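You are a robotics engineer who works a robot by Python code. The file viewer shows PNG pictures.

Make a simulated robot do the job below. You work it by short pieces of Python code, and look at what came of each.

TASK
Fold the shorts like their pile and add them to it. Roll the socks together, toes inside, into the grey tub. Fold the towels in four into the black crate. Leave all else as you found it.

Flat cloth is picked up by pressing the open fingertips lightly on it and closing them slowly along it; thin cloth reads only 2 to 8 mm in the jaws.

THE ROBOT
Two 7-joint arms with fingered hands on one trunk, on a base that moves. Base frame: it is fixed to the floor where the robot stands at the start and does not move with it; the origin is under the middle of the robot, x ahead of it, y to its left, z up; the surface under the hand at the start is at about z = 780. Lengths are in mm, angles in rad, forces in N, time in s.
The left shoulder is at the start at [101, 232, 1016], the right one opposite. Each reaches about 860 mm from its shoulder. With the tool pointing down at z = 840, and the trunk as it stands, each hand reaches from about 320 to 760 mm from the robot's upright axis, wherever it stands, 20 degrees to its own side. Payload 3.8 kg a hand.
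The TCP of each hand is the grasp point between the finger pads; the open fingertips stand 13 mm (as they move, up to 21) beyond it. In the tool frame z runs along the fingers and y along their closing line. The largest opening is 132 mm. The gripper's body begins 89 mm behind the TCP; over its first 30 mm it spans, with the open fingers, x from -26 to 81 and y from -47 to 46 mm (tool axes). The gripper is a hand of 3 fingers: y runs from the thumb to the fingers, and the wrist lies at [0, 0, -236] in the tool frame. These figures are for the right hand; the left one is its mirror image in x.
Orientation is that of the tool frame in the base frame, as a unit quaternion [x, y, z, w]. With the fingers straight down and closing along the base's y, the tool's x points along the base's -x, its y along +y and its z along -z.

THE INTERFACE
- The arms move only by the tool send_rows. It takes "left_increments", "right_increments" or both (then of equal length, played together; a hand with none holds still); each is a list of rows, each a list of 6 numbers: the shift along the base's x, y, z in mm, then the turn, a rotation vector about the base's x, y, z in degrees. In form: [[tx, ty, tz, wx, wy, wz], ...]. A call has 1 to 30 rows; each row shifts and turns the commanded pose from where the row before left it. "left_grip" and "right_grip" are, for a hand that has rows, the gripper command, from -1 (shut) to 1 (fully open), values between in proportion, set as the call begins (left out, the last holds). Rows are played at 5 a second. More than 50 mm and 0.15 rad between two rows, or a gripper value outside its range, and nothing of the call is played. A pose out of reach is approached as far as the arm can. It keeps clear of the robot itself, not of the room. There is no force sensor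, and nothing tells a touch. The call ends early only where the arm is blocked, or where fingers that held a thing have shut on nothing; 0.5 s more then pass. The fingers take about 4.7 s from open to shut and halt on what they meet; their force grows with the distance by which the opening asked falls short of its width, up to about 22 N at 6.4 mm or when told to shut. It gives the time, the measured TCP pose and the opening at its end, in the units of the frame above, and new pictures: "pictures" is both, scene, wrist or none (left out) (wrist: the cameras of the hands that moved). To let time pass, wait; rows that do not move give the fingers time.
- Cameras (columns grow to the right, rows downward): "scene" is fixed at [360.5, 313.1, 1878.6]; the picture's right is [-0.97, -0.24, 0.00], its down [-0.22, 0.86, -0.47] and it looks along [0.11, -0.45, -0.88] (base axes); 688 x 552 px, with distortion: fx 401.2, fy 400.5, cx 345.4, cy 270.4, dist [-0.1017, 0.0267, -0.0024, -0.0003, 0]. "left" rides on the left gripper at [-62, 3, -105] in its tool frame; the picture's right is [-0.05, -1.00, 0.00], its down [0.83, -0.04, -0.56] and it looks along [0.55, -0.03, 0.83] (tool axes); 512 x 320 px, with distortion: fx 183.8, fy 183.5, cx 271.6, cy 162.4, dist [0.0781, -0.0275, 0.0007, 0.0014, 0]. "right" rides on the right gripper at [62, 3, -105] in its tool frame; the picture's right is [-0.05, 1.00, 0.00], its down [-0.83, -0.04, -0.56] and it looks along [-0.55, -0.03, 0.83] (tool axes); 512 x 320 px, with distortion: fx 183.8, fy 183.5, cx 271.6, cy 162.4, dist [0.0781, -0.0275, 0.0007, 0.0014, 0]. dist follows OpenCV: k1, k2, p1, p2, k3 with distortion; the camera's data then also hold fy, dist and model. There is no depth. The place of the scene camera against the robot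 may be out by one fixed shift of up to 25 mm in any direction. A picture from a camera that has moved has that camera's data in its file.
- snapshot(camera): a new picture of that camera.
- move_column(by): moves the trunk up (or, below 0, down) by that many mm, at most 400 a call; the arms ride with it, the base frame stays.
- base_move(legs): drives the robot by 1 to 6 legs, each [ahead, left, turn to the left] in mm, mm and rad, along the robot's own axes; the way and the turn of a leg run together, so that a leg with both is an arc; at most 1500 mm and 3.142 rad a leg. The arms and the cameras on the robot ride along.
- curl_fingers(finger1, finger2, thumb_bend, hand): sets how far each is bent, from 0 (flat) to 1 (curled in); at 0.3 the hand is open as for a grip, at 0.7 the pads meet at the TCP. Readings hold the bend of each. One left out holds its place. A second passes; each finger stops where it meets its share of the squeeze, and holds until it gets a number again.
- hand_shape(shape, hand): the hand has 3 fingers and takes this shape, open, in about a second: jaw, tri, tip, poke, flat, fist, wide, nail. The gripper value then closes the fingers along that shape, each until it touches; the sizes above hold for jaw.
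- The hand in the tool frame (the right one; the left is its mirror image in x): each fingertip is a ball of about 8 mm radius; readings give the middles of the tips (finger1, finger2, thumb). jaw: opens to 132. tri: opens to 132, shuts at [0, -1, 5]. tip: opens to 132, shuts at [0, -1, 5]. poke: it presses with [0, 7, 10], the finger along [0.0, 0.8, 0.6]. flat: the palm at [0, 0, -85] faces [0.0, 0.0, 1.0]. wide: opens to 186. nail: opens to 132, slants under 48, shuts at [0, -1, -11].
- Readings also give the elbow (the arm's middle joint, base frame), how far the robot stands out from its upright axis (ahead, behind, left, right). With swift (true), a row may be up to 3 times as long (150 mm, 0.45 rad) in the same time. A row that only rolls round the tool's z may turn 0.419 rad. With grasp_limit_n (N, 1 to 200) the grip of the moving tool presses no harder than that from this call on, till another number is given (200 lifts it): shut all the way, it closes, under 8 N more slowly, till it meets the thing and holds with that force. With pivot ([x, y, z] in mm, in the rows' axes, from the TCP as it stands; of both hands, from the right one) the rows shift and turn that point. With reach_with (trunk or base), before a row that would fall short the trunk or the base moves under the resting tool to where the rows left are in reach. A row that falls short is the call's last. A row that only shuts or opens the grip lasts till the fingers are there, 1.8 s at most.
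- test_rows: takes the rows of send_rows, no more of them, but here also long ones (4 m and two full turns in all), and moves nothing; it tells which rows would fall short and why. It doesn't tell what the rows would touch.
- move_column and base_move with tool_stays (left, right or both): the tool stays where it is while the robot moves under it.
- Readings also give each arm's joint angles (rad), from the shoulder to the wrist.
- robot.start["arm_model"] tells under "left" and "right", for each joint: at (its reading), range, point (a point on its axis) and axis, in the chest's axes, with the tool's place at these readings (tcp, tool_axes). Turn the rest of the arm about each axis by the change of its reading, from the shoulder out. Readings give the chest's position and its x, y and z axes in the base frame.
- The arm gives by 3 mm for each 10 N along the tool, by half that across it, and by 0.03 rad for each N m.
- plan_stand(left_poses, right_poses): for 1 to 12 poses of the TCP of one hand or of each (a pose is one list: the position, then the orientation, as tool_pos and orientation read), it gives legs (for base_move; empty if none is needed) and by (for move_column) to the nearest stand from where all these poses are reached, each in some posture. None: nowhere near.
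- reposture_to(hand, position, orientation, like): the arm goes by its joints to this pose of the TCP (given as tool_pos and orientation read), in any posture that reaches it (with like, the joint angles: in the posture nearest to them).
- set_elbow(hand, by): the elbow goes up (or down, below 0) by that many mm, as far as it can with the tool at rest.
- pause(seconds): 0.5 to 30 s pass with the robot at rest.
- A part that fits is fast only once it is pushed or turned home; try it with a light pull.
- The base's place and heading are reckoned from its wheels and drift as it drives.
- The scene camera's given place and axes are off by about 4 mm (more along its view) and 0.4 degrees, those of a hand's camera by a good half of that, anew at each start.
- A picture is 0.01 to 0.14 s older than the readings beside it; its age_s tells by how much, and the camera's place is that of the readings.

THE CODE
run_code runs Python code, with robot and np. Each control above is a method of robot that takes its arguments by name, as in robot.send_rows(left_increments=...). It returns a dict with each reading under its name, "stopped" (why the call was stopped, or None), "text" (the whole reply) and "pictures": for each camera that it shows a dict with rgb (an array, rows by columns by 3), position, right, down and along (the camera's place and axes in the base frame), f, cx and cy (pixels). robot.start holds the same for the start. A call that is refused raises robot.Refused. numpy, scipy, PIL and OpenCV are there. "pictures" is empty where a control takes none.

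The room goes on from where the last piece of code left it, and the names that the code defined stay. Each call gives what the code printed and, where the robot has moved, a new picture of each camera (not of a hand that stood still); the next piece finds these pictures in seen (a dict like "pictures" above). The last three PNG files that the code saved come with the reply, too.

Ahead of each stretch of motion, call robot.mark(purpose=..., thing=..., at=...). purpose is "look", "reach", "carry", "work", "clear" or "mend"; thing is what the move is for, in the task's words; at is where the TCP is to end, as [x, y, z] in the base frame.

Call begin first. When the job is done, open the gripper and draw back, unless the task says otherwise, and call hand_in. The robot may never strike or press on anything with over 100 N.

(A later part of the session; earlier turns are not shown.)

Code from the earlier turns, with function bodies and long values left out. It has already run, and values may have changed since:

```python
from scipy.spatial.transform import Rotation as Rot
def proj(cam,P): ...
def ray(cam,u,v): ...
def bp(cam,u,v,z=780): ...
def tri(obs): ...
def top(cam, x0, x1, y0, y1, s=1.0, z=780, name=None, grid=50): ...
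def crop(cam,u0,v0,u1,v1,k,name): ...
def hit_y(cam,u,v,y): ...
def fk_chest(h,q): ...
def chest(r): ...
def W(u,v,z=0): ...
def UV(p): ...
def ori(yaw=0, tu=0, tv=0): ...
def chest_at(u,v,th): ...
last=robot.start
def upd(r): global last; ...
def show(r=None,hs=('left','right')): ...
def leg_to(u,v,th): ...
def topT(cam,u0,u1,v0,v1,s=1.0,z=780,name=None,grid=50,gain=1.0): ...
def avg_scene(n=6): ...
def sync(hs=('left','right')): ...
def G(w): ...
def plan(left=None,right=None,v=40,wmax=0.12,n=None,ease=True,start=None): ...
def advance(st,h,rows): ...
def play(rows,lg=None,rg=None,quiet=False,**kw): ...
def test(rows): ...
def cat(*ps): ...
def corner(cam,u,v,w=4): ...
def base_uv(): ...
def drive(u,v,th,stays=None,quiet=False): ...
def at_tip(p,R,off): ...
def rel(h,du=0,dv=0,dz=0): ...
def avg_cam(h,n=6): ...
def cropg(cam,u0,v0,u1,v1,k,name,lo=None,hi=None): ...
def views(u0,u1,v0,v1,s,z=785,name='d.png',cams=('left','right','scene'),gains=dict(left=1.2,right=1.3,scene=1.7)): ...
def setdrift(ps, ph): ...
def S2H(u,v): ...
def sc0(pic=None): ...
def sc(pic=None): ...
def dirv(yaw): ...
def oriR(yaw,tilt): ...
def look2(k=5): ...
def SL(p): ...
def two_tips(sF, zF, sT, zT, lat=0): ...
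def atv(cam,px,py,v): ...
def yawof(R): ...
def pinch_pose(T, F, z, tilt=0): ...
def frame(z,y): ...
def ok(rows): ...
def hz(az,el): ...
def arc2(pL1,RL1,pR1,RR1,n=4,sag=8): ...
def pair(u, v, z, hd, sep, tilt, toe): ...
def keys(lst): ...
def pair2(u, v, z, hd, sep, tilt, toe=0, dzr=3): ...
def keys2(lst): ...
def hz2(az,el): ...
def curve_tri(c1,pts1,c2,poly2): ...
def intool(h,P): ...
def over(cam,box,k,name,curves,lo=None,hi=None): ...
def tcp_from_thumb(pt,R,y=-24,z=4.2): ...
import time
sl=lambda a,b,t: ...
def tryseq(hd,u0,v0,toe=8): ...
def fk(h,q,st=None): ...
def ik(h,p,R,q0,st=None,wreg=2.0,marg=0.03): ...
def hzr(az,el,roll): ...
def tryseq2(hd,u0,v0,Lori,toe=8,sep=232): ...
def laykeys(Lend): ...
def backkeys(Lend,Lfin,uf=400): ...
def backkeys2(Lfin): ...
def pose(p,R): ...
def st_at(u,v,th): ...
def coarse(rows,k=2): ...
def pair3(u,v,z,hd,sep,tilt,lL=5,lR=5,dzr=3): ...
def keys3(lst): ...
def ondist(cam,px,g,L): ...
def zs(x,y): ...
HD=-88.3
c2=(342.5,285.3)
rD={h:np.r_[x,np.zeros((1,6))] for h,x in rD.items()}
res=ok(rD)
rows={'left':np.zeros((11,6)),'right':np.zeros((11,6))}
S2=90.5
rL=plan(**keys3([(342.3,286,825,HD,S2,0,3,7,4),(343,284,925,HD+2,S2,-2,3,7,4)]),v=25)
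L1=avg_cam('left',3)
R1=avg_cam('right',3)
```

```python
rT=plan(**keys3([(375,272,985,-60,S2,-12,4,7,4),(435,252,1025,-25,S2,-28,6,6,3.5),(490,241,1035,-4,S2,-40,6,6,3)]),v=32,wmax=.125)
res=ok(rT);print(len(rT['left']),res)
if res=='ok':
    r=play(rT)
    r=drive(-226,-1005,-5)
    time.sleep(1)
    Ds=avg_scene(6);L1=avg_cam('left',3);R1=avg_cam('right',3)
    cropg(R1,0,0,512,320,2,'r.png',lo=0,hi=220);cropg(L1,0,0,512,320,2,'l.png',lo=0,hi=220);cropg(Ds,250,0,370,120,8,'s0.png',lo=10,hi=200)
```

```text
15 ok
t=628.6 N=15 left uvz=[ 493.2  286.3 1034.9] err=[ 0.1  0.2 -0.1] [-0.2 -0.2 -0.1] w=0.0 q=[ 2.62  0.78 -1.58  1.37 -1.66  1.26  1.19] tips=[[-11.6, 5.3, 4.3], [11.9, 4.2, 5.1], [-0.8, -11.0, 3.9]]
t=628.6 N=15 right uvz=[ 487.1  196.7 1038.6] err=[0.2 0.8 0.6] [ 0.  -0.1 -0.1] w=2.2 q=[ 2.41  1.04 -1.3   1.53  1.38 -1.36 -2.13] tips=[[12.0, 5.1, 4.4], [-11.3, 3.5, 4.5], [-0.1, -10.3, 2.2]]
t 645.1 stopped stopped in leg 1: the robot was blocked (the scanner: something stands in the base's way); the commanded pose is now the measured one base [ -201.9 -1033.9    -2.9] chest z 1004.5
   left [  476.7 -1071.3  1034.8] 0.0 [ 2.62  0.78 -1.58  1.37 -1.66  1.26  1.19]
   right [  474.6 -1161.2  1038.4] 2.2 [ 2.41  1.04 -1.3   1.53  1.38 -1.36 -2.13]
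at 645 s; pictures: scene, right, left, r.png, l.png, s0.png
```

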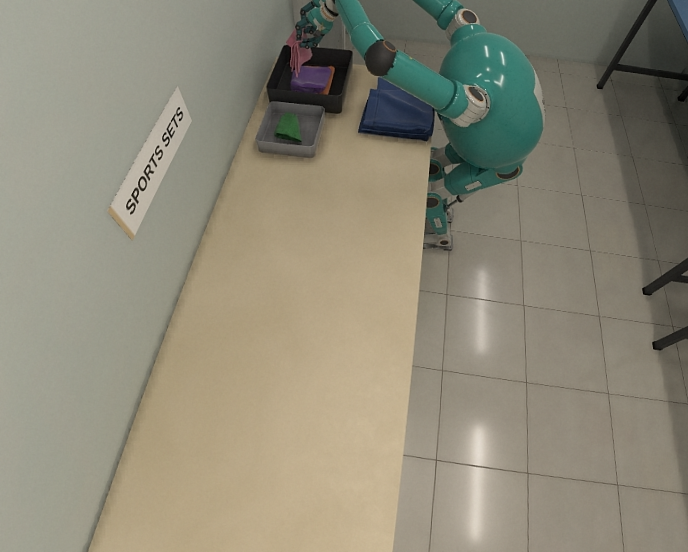

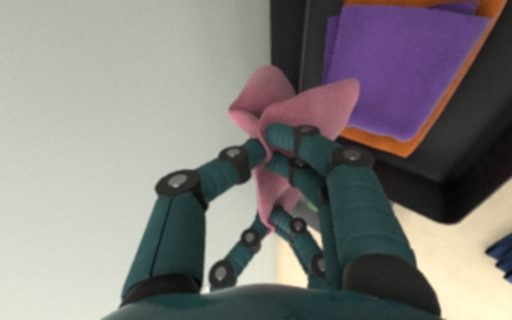

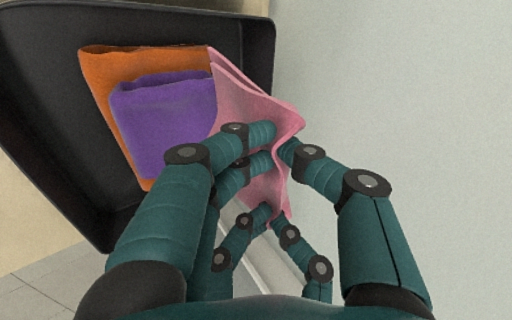

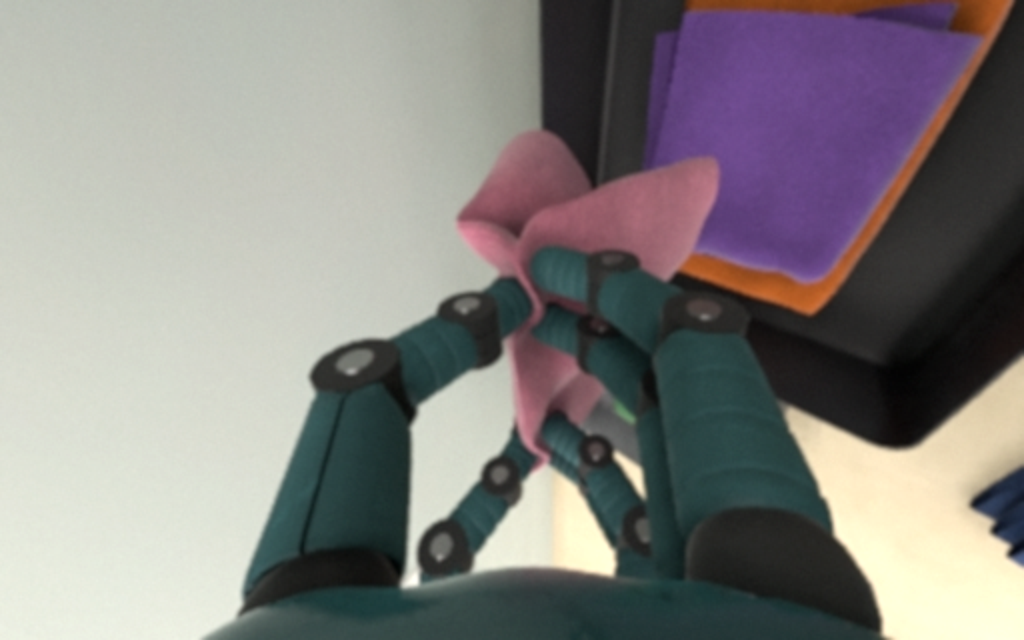

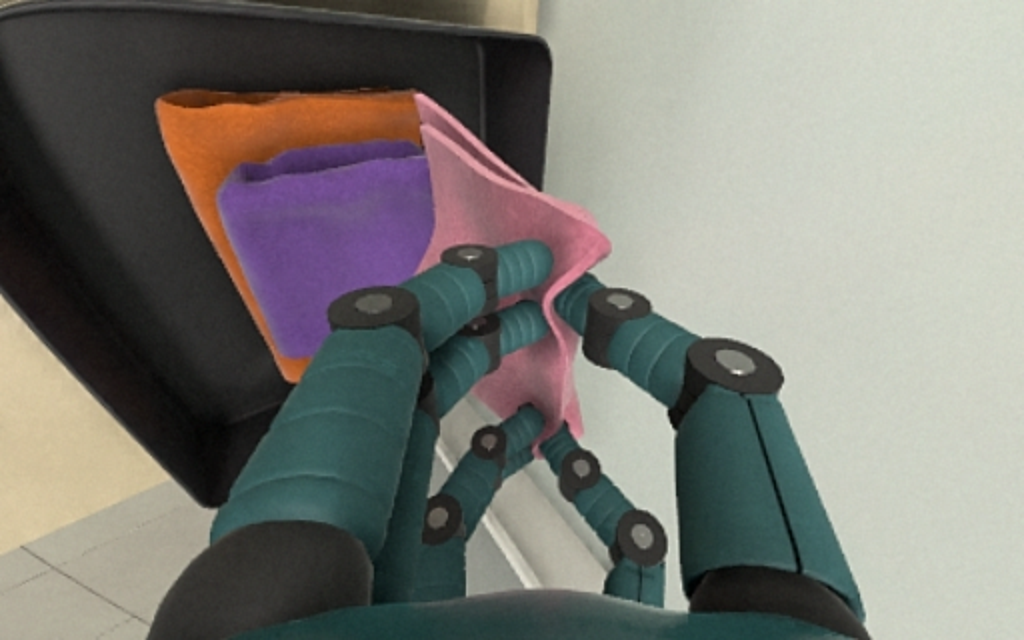

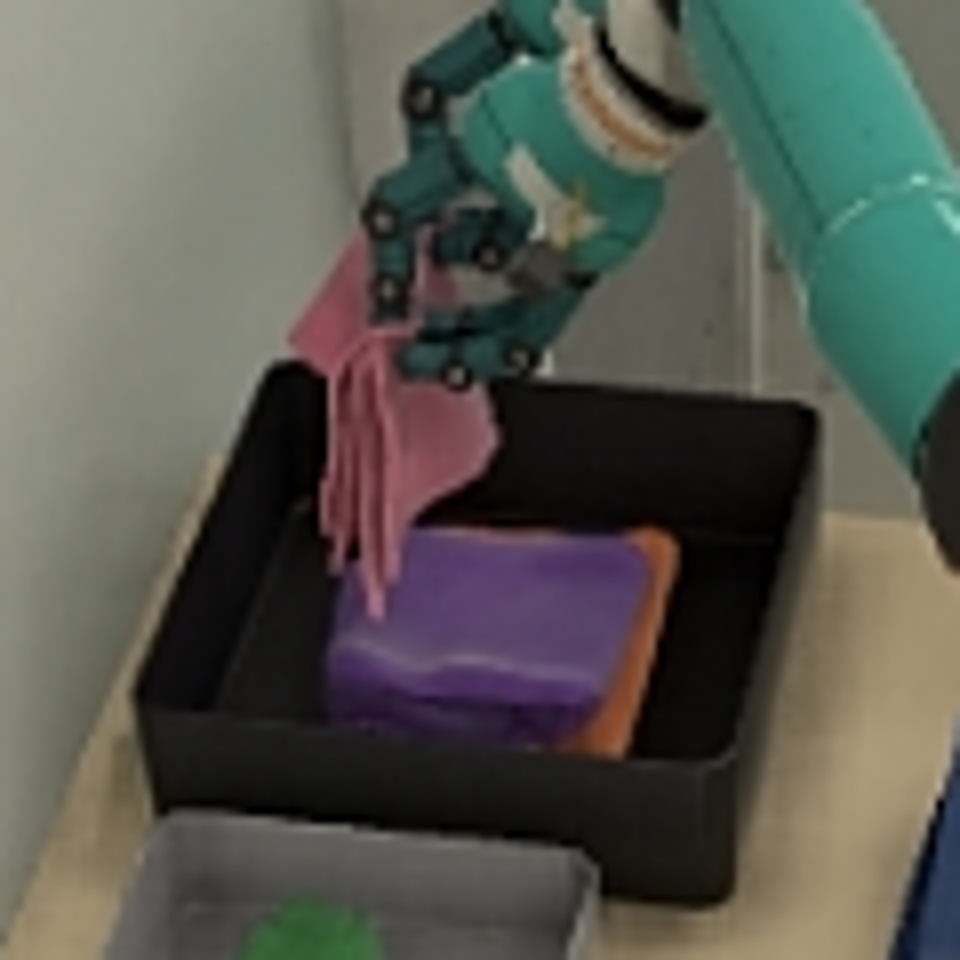

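```python
print('purple R',[UV(bp(R1,*p,z)).round().tolist() for p,z in [((343,6),820),((328,17),808),((490,19),818),((407,141),830),((351,124),835)]])
print('purple L',[UV(bp(L1,*p,z)).round().tolist() for p,z in [((116,90),835),((212,78),838),((142,178),818)]])
print('orange',[UV(bp(R1,*p,803)).round().tolist() for p in [(406,157)]],[UV(bp(L1,*p,803)).round().tolist() for p in [(78,49),(206,46),(144,190)]])
print('rim',[UV(bp(L1,*p,868)).round().tolist() for p in [(275,25),(272,95),(0,147),(104,253),(100,0)]],[UV(bp(R1,*p,868)).round().tolist() for p in [(271,0),(271,62),(450,223),(511,170)]])
print('tri purple near-left',UV(tri([(R1,407,141),(L1,112,92)])[0]).round(),'orange nl',UV(tri([(R1,406,157),(L1,78,49)])[0]).round())
gl=np.array(last['left_tool_pos']);gr=np.array(last['right_tool_pos'])
print('left ends',[ondist(L1,p,gl,L) for p,L in [((208,47),128),((210,62),118)]])
print('right ends',[ondist(R1,p,gr,L) for p,L in [((356,81),122),((268,67),122)]])
def zs8(x,y): return (250+x/8-.5,y/8-.5)
for nm,o in [('L inner',[(L1,208,47),(Ds,*zs8(376,618))]),('L outer',[(L1,210,62),(Ds,*zs8(392,582))]),('R near',[(R1,356,81),(Ds,*zs8(497,440))]),('R far',[(R1,268,67),(Ds,*zs8(292,343))])]:
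    p,e=tri(o);print(nm,UV(p).round(),e)
for h in ('left','right'):
    Rl=Rot.from_quat(last[h+'_orientation']);pl=np.array(last[h+'_tool_pos'])
    P=pl+Rl.apply(last[h+'_fingertips'][2]);print(h,((proj(Ds,P)+.5-[250,0])*8).round())
```

```text
purple R [[536.0, -1228.0, 820.0], [561.0, -1218.0, 808.0], [397.0, -1210.0, 818.0], [416.0, -1079.0, 830.0], [490.0, -1088.0, 835.0]]
purple L [[420.0, -1080.0, 835.0], [531.0, -1083.0, 838.0], [396.0, -1218.0, 818.0]]
orange [[409.0, -1038.0, 803.0]] [[407.0, -1045.0, 803.0], [546.0, -1052.0, 803.0], [389.0, -1255.0, 803.0]]
rim [[620.0, -1024.0, 868.0], [619.0, -1117.0, 868.0], [326.0, -1097.0, 868.0], [317.0, -1278.0, 868.0], [437.0, -1004.0, 868.0]] [[611.0, -1242.0, 868.0], [618.0, -1173.0, 868.0], [339.0, -1004.0, 868.0], [332.0, -1097.0, 868.0]]
tri purple near-left [  416. -1082.   834.] orange nl [  408. -1044.   813.]
left ends [array([  499., -1032.,   915.]), array([  495., -1043.,   922.])]
right ends [array([  470., -1175.,   917.]), array([  552., -1188.,   948.])]
L inner [  507. -1036.   899.] [1.0, 1.0]
L outer [  500. -1045.   912.] [0.6, 0.6]
R near [  472. -1172.   907.] [1.5, 1.5]
R far [  568. -1186.   939.] [5.8, 5.8]
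left [404. 302.]
right [444. 182.]
at 645 s; pictures: none, as the robot has not moved
```

```python
S2=90
rP=plan(**keys3([(520,-1154,992,7,S2,-44,6,6,-8)]),v=22)
P=pair3(520,-1154,992,7,S2,-44,6,6,-8)
landK=[(523,-1154,969,7,S2,-45,6,6,-16),(497,-1153,958,0,S2,-46,6,6,-16),(483,-1152,932,-3,S2,-45,6,6,-14)]
rQ=plan(**keys3(landK),v=15,start={'left':P[0],'right':P[1]})
res=ok(cat(rP,rQ));print(len(rP['left']),len(rQ['left']),res)
if res=='ok':
    r=play(rP);time.sleep(.8)
    Ds=avg_scene(6);L1=avg_cam('left',3);R1=avg_cam('right',3)
    cropg(R1,0,0,512,320,2,'r.png',lo=0,hi=220);cropg(L1,0,0,512,320,2,'l.png',lo=0,hi=220);cropg(Ds,260,20,350,105,10,'s0.png',lo=10,hi=180)
    gl=np.array(last['left_tool_pos']);gr=np.array(last['right_tool_pos'])
```

```text
6 8 ok
t=647.1 N=6 left uvz=[  514.9 -1109.8   991.4] err=[ 0.4 -0.5 -0.6] [-0.2 -0.1  0. ] w=0.0 q=[ 2.56  0.57 -1.65  1.16 -1.79  1.24  1.35] tips=[[-11.6, 5.3, 4.3], [11.9, 4.2, 5.1], [-0.8, -11.0, 3.9]]
t=647.1 N=6 right uvz=[  524.8 -1198.8   984.8] err=[-0.7 -0.2  0.8] [-0.1  0.  -0.1] w=2.2 q=[ 2.24  1.1  -1.28  1.47  1.36 -1.11 -2.4 ] tips=[[12.0, 5.1, 4.4], [-11.3, 3.5, 4.5], [-0.1, -10.3, 2.2]]
at 648 s; pictures: scene, right, left, r.png, l.png, s0.png
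```

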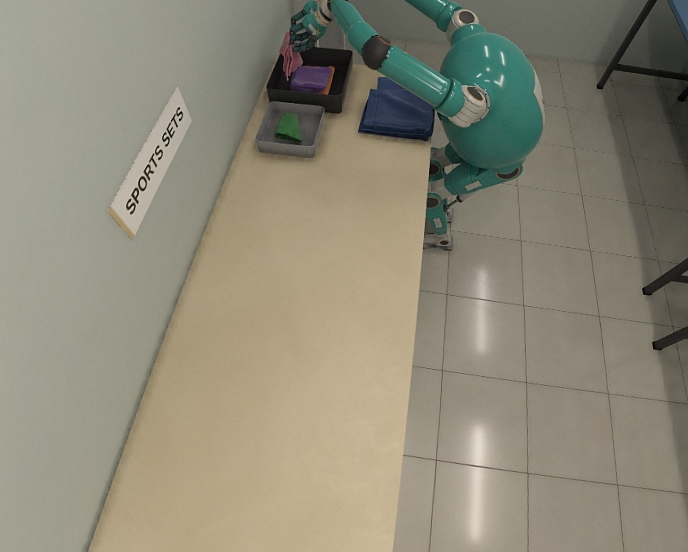

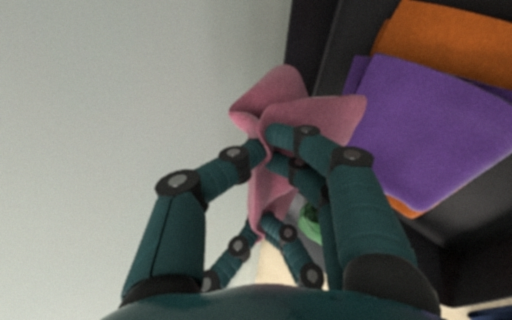

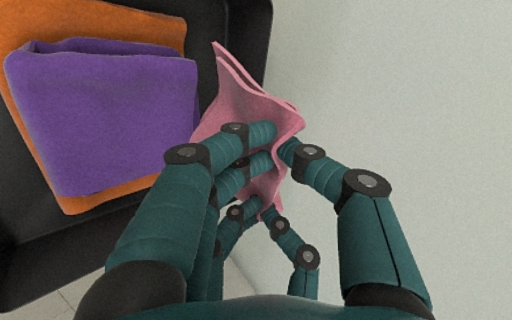

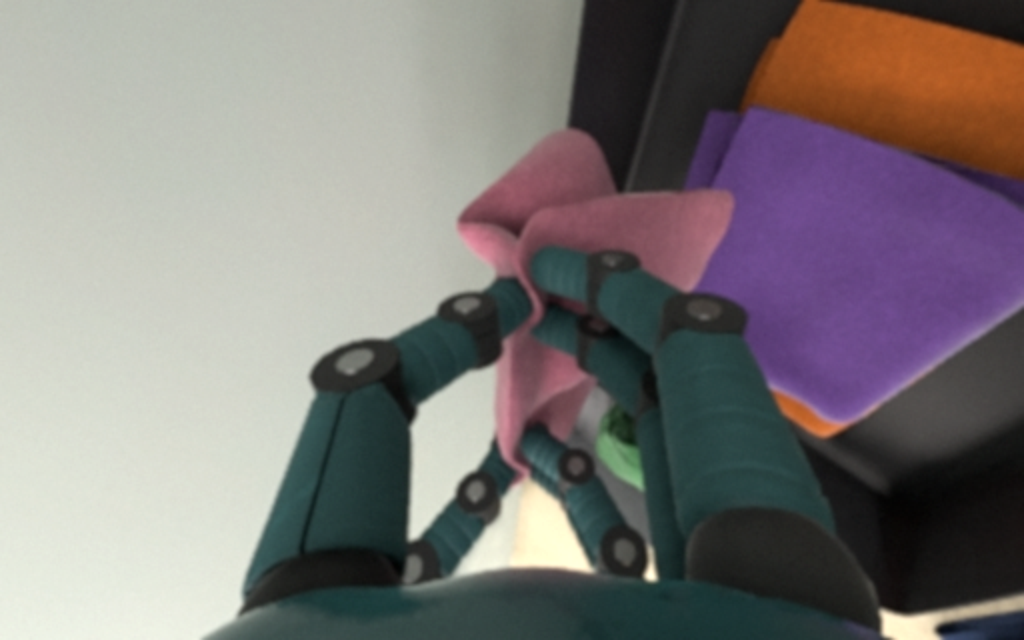

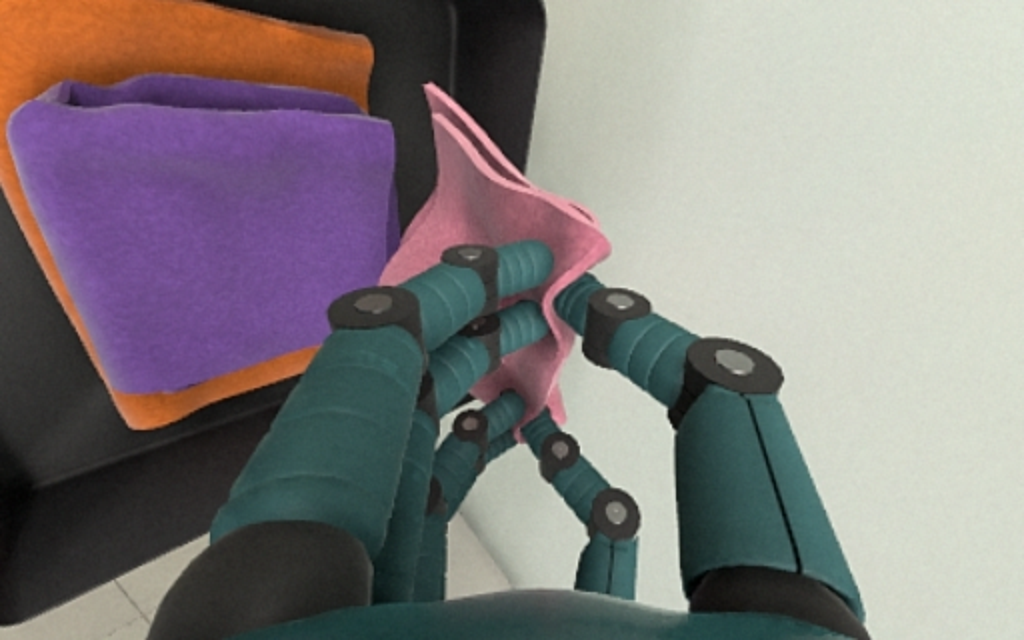

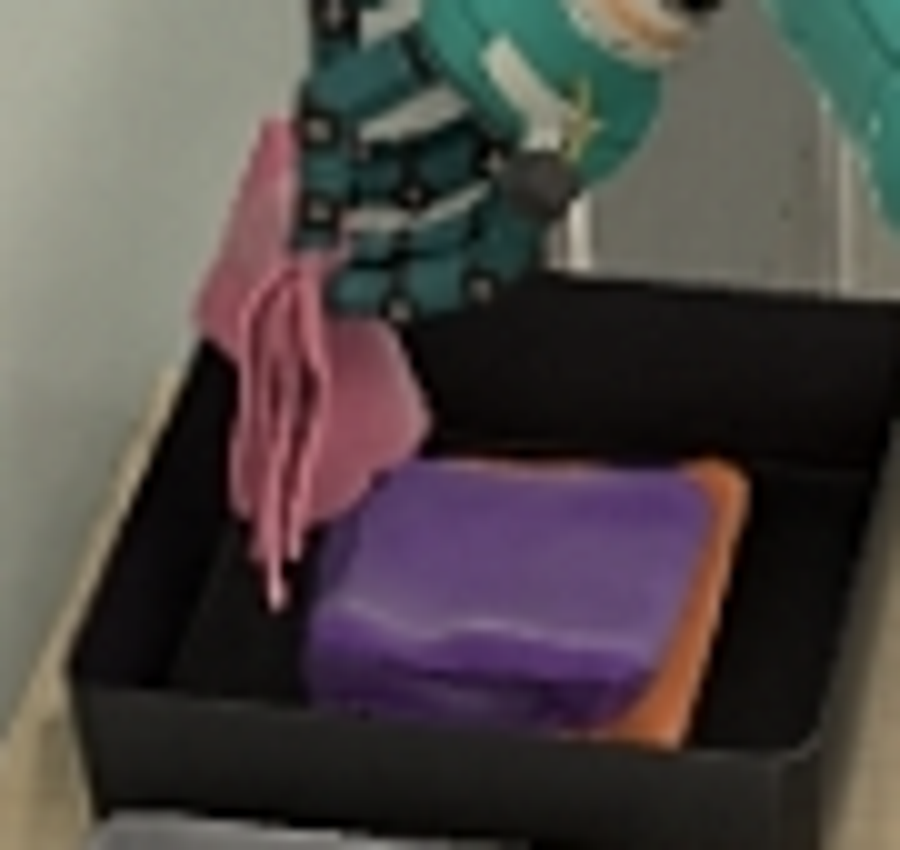

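```python
landK=[(526,-1155,965,7,S2,-45,6,6,-16),(497,-1154,955,0,S2,-46,6,6,-16),(481,-1153,930,-3,S2,-45,6,6,-13)]
rQ=plan(**keys3(landK),v=15)
res=ok(rQ);print(len(rQ['left']),res)
r=play(rQ);time.sleep(.3)
Ds=avg_scene(8);L1=avg_cam('left',3);R1=avg_cam('right',3)
cropg(R1,190,30,400,230,5,'r.png',lo=0,hi=200);cropg(L1,170,10,370,230,5,'l.png',lo=0,hi=220);cropg(Ds,265,35,335,100,14,'s0.png',lo=10,hi=180)
```

```text
9 ok
t=649.9 N=9 left uvz=[  483.7 -1108.7   930. ] err=[ 0.3 -0.6  0. ] [-0.3  0.   0.1] w=0.0 q=[ 2.49  0.7  -1.68  1.49 -1.93  1.1   1.46] tips=[[-11.6, 5.3, 4.3], [11.9, 4.2, 5.1], [-0.8, -11.0, 3.9]]
t=649.9 N=9 right uvz=[  478.2 -1197.3   917.3] err=[-0.4  0.6  0.3] [ 0.2 -0.2  0.2] w=2.2 q=[ 2.16  1.16 -1.36  1.8   1.08 -1.15 -1.92] tips=[[12.0, 5.1, 4.4], [-11.3, 3.5, 4.5], [-0.1, -10.3, 2.2]]
at 650 s; pictures: scene, right, left, r.png, l.png, s0.png
```

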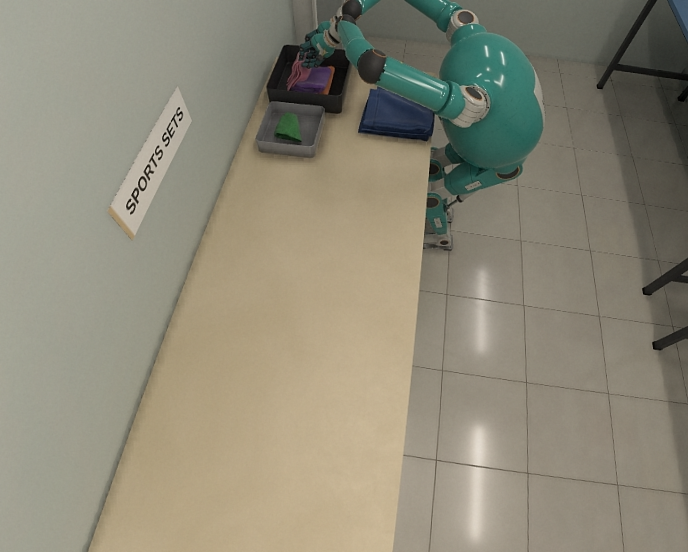

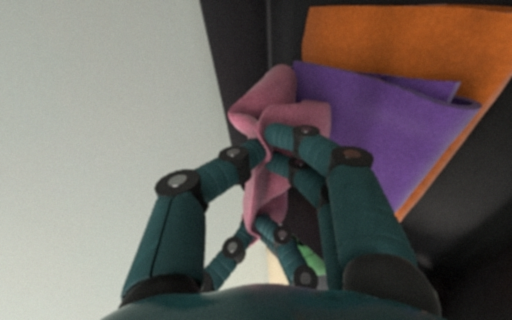

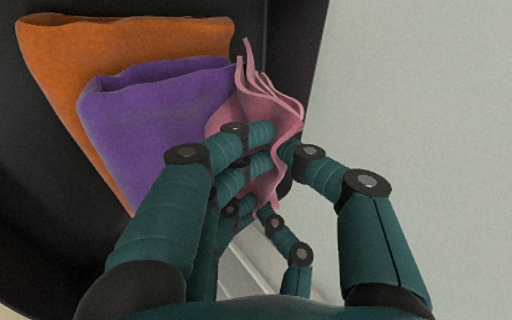

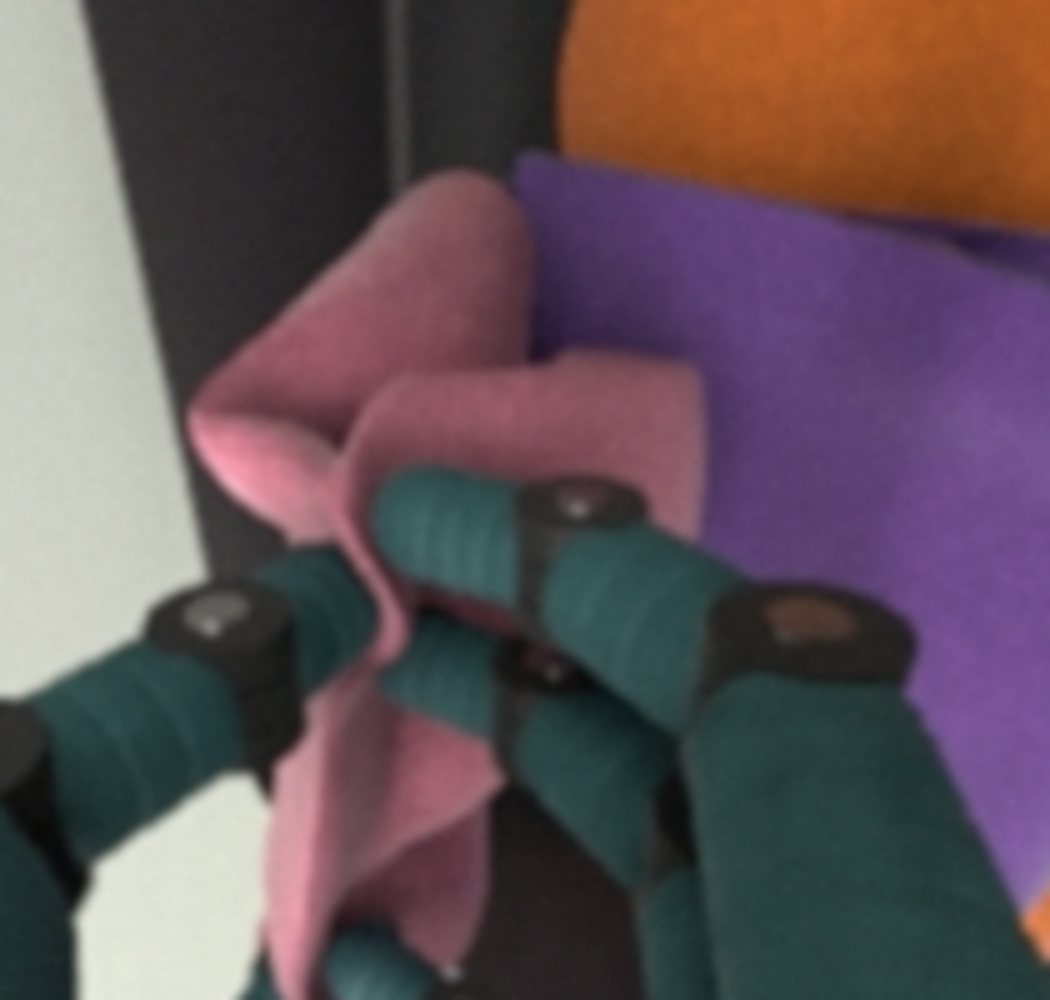

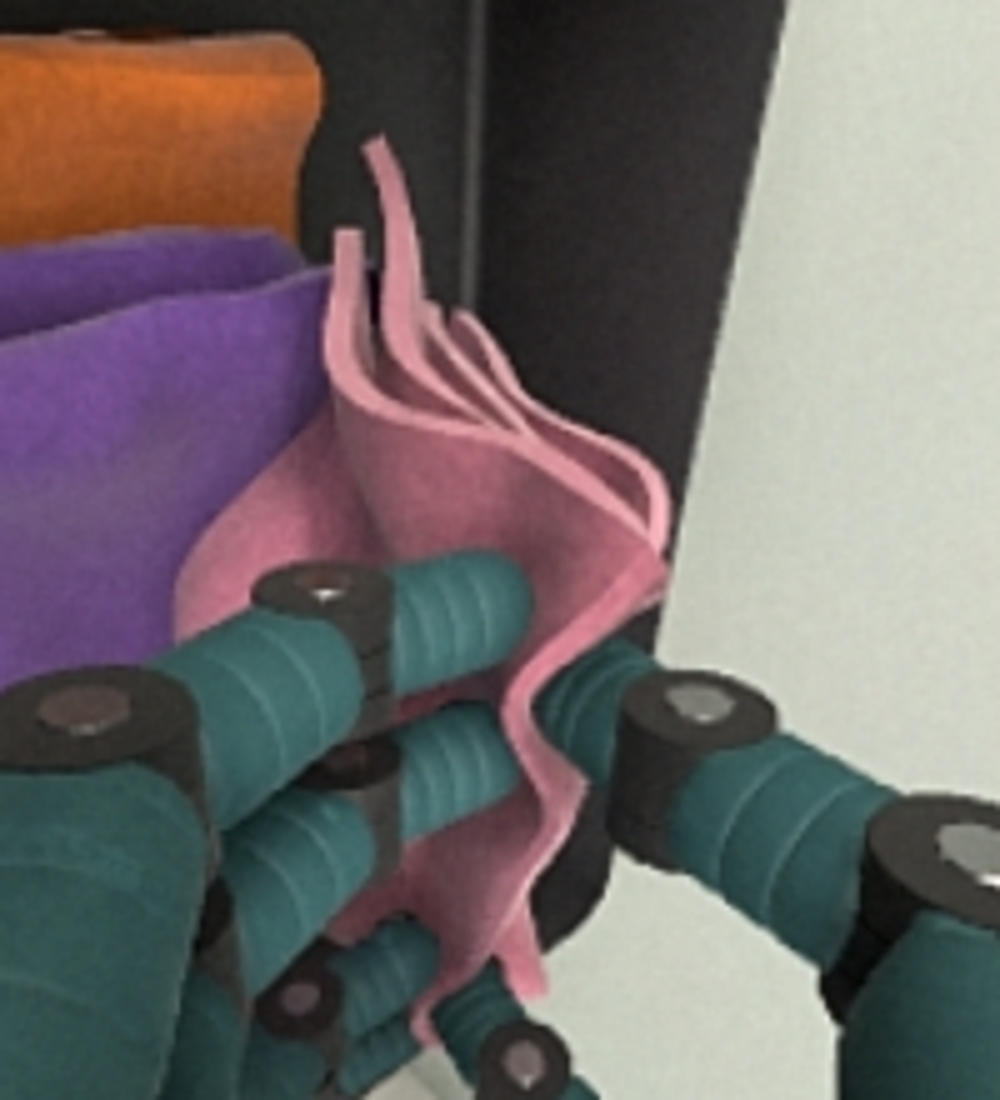

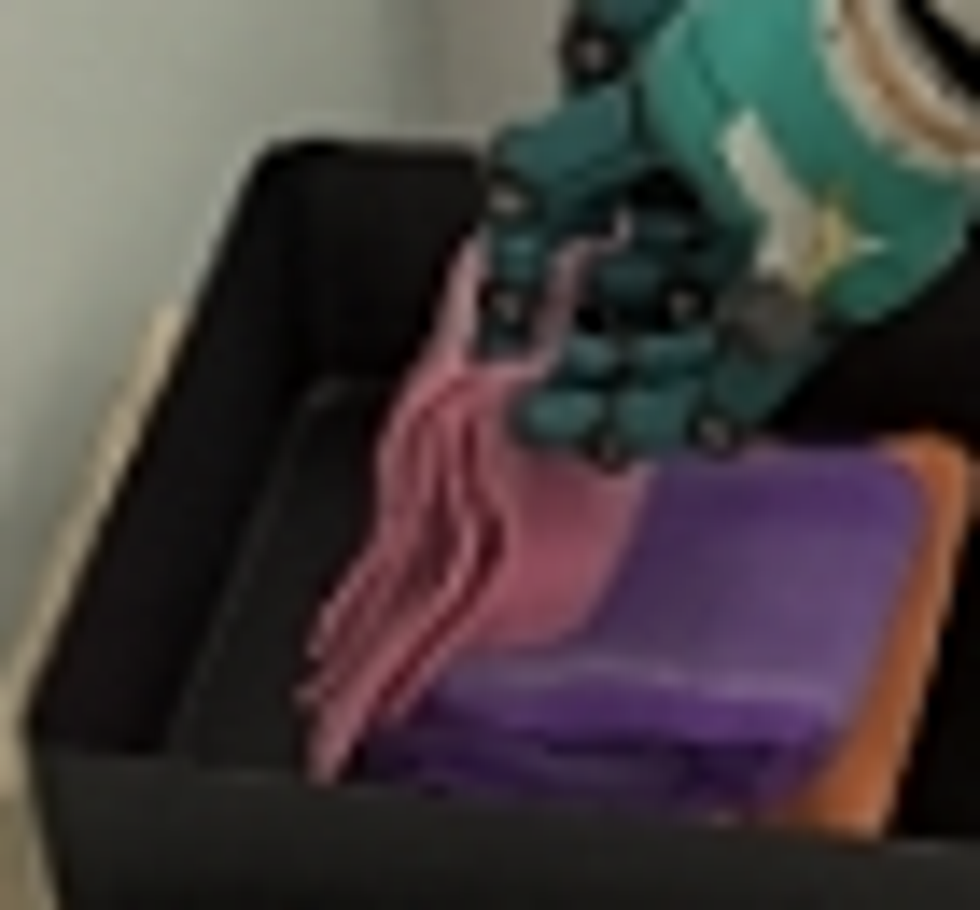

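```python
landK=[(459,-1152,897,-5,S2,-41,6,6,-11),(433,-1151,872,-6,S2,-35,6,6,-10),(413,-1150,861,-7,S2,-30,6,6,-9)]
rQ=plan(**keys3(landK),v=18)
res=ok(rQ);print(len(rQ['left']),res)
r=play(rQ);time.sleep(.3)
Ds=avg_scene(16);L1=avg_cam('left',3);R1=avg_cam('right',3)
cropg(R1,100,30,340,240,5,'r.png',lo=10,hi=200);cropg(L1,210,20,440,240,5,'l.png',lo=10,hi=220);cropg(Ds,280,50,340,100,16,'s0.png',lo=10,hi=180)
```

```text
7 ok
t=651.8 N=7 left uvz=[  418.8 -1105.8   861.5] err=[ 0.3 -0.5  0.5] [-0.2 -0.2 -0.1] w=0.0 q=[ 2.42  0.73 -1.66  1.6  -1.74  1.12  1.39] tips=[[-12.1, 5.7, 4.5], [11.6, 5.1, 6.3], [-0.8, -11.0, 3.9]]
t=651.8 N=7 right uvz=[  407.4 -1194.4   852.2] err=[-0.1  0.3  0.2] [-0.1 -0.2  0.1] w=2.2 q=[ 2.12  1.17 -1.36  1.9   1.25 -1.29 -1.81] tips=[[12.0, 5.1, 4.4], [-11.3, 3.5, 4.5], [-0.1, -10.3, 2.2]]
at 652 s; pictures: scene, right, left, r.png, l.png, s0.png
```

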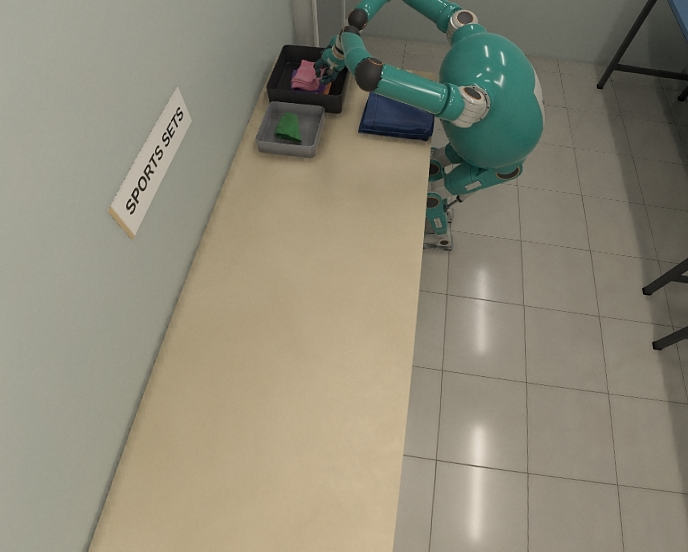

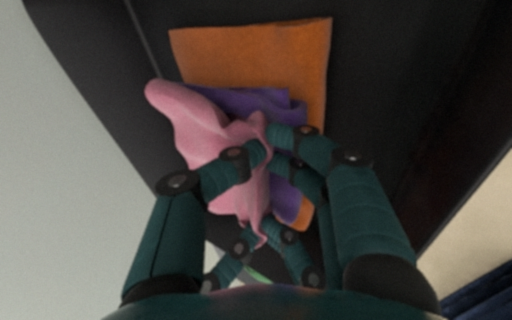

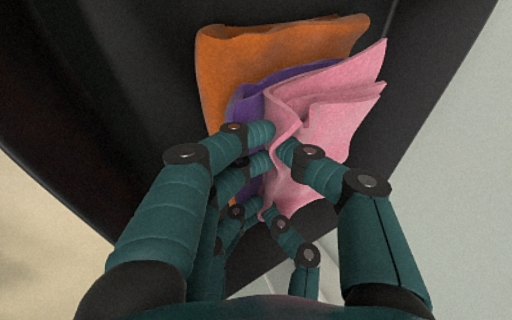

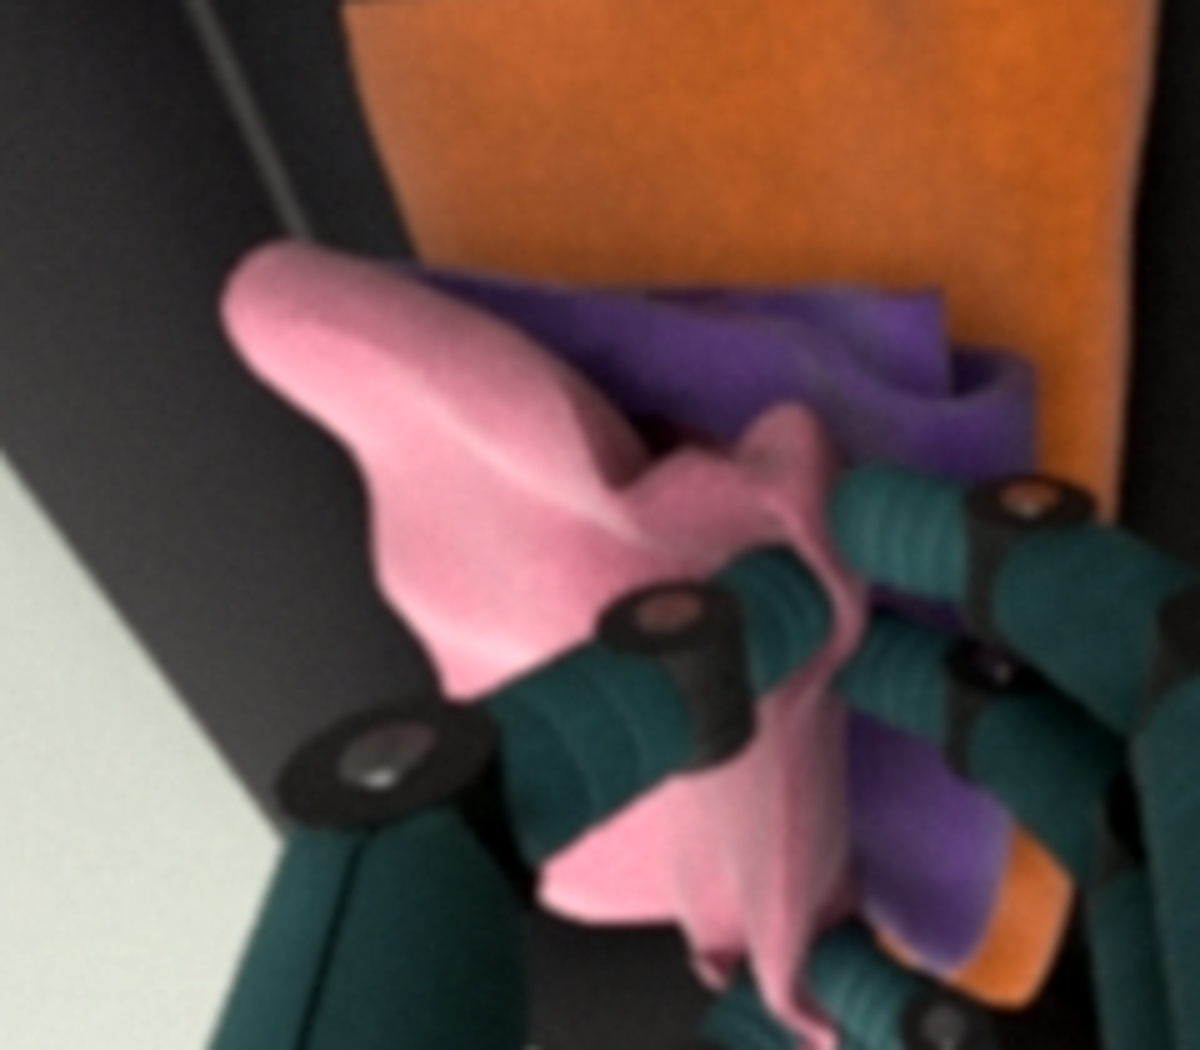

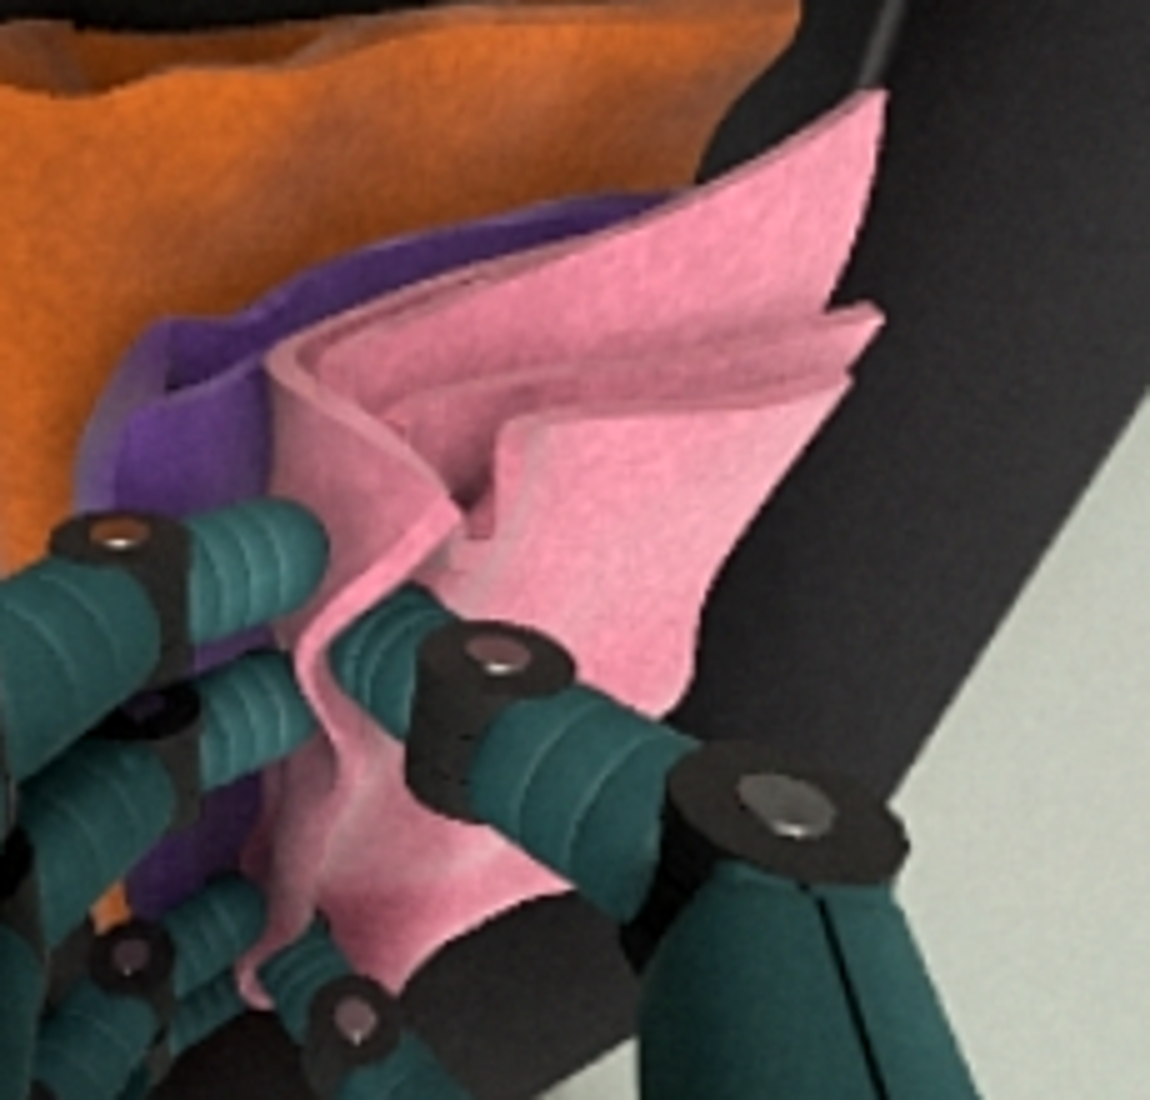

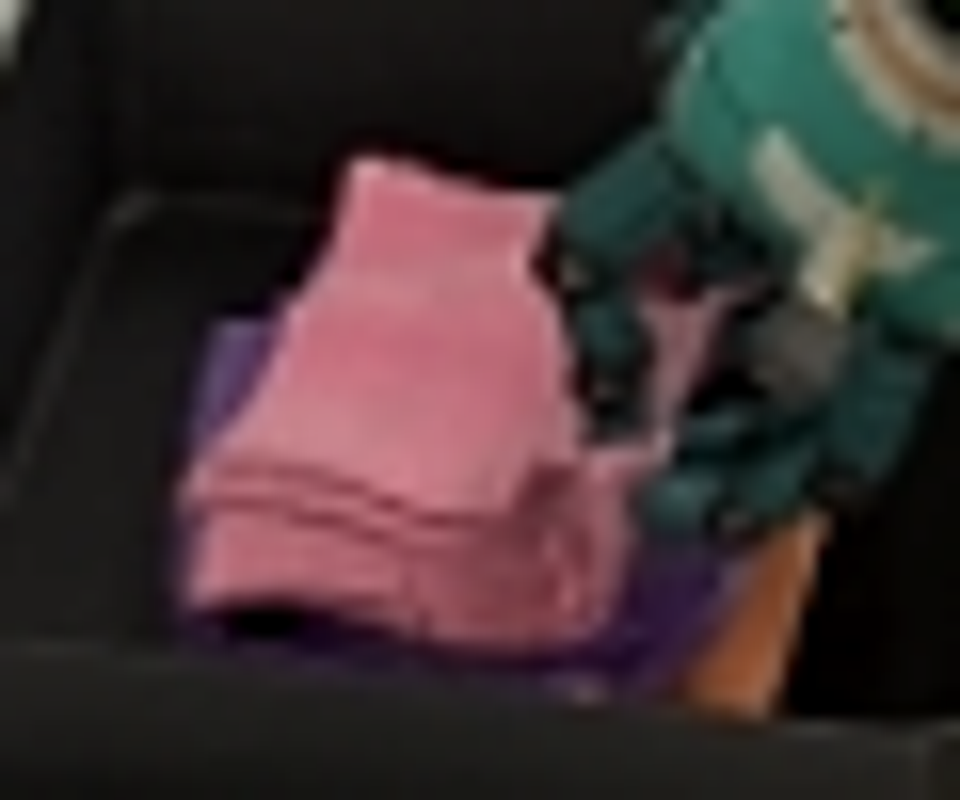

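```python
def z16(x,y): return (280+x/16-.5,50+y/16-.5)
for nm,o in [('bottom',[(L1,386.5,38),(Ds,*z16(190,603))]),('top inner',[(L1,386,83),(Ds,*z16(183,500))]),('top outer',[(L1,380,96),(Ds,*z16(212,465))]),('top tube',[(R1,147,87),(Ds,*z16(352,165))])]:
    p,e=tri(o);print(nm,UV(p).round(),e)
print('fold L',UV(bp(L1,264,91,840)).round(),'fold R',UV(bp(R1,258,111,832)).round())
```

```text
bottom [  542. -1064.   832.] [2.8, 2.8]
top inner [  549. -1096.   839.] [4.4, 4.4]
top outer [  542. -1106.   843.] [3.9, 3.9]
top tube [  529. -1232.   842.] [3.3, 3.3]
fold L [  428. -1075.   840.] fold R [  427. -1214.   832.]
at 652 s; pictures: none, as the robot has not moved
```

```python
robot.mark(purpose='mend',thing='towels',at=W(413,-1150,861).tolist())
rU=plan(**keys3([(445,-1153,905,-5,S2,-36,6,6,-10),(495,-1166,962,1,S2,-43,6,6,-12),(523,-1181,984,6,S2,-45,6,6,-12)]),v=27)
res=ok(rU);print(len(rU['left']),res)
r=play(rU);time.sleep(.9)
Ds=avg_scene(8);L1=avg_cam('left',3);R1=avg_cam('right',3)
cropg(R1,190,30,420,230,5,'r.png',lo=0,hi=200);cropg(L1,150,10,370,230,5,'l.png',lo=0,hi=220);cropg(Ds,265,25,335,100,13,'s0.png',lo=10,hi=180)
```

```text
8 ok
t=653.8 N=8 left uvz=[  518.3 -1136.7   983.8] err=[ 0.  -0.4 -0.2] [-0.   0.1 -0.2] w=0.0 q=[ 2.56  0.49 -1.67  1.08 -1.79  1.21  1.34] tips=[[-11.7, 4.5, 4.9], [11.6, 5.1, 6.3], [-0.8, -11.0, 3.9]]
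t=653.8 N=8 right uvz=[  528.  -1225.6   972.5] err=[0.2 0.2 0.5] [ 0.1 -0.   0.1] w=2.2 q=[ 2.2   1.16 -1.29  1.5   1.34 -1.06 -2.41] tips=[[12.0, 5.1, 4.4], [-11.3, 3.5, 4.5], [-0.1, -10.3, 2.2]]
at 655 s; pictures: scene, right, left, r.png, l.png, s0.png
```

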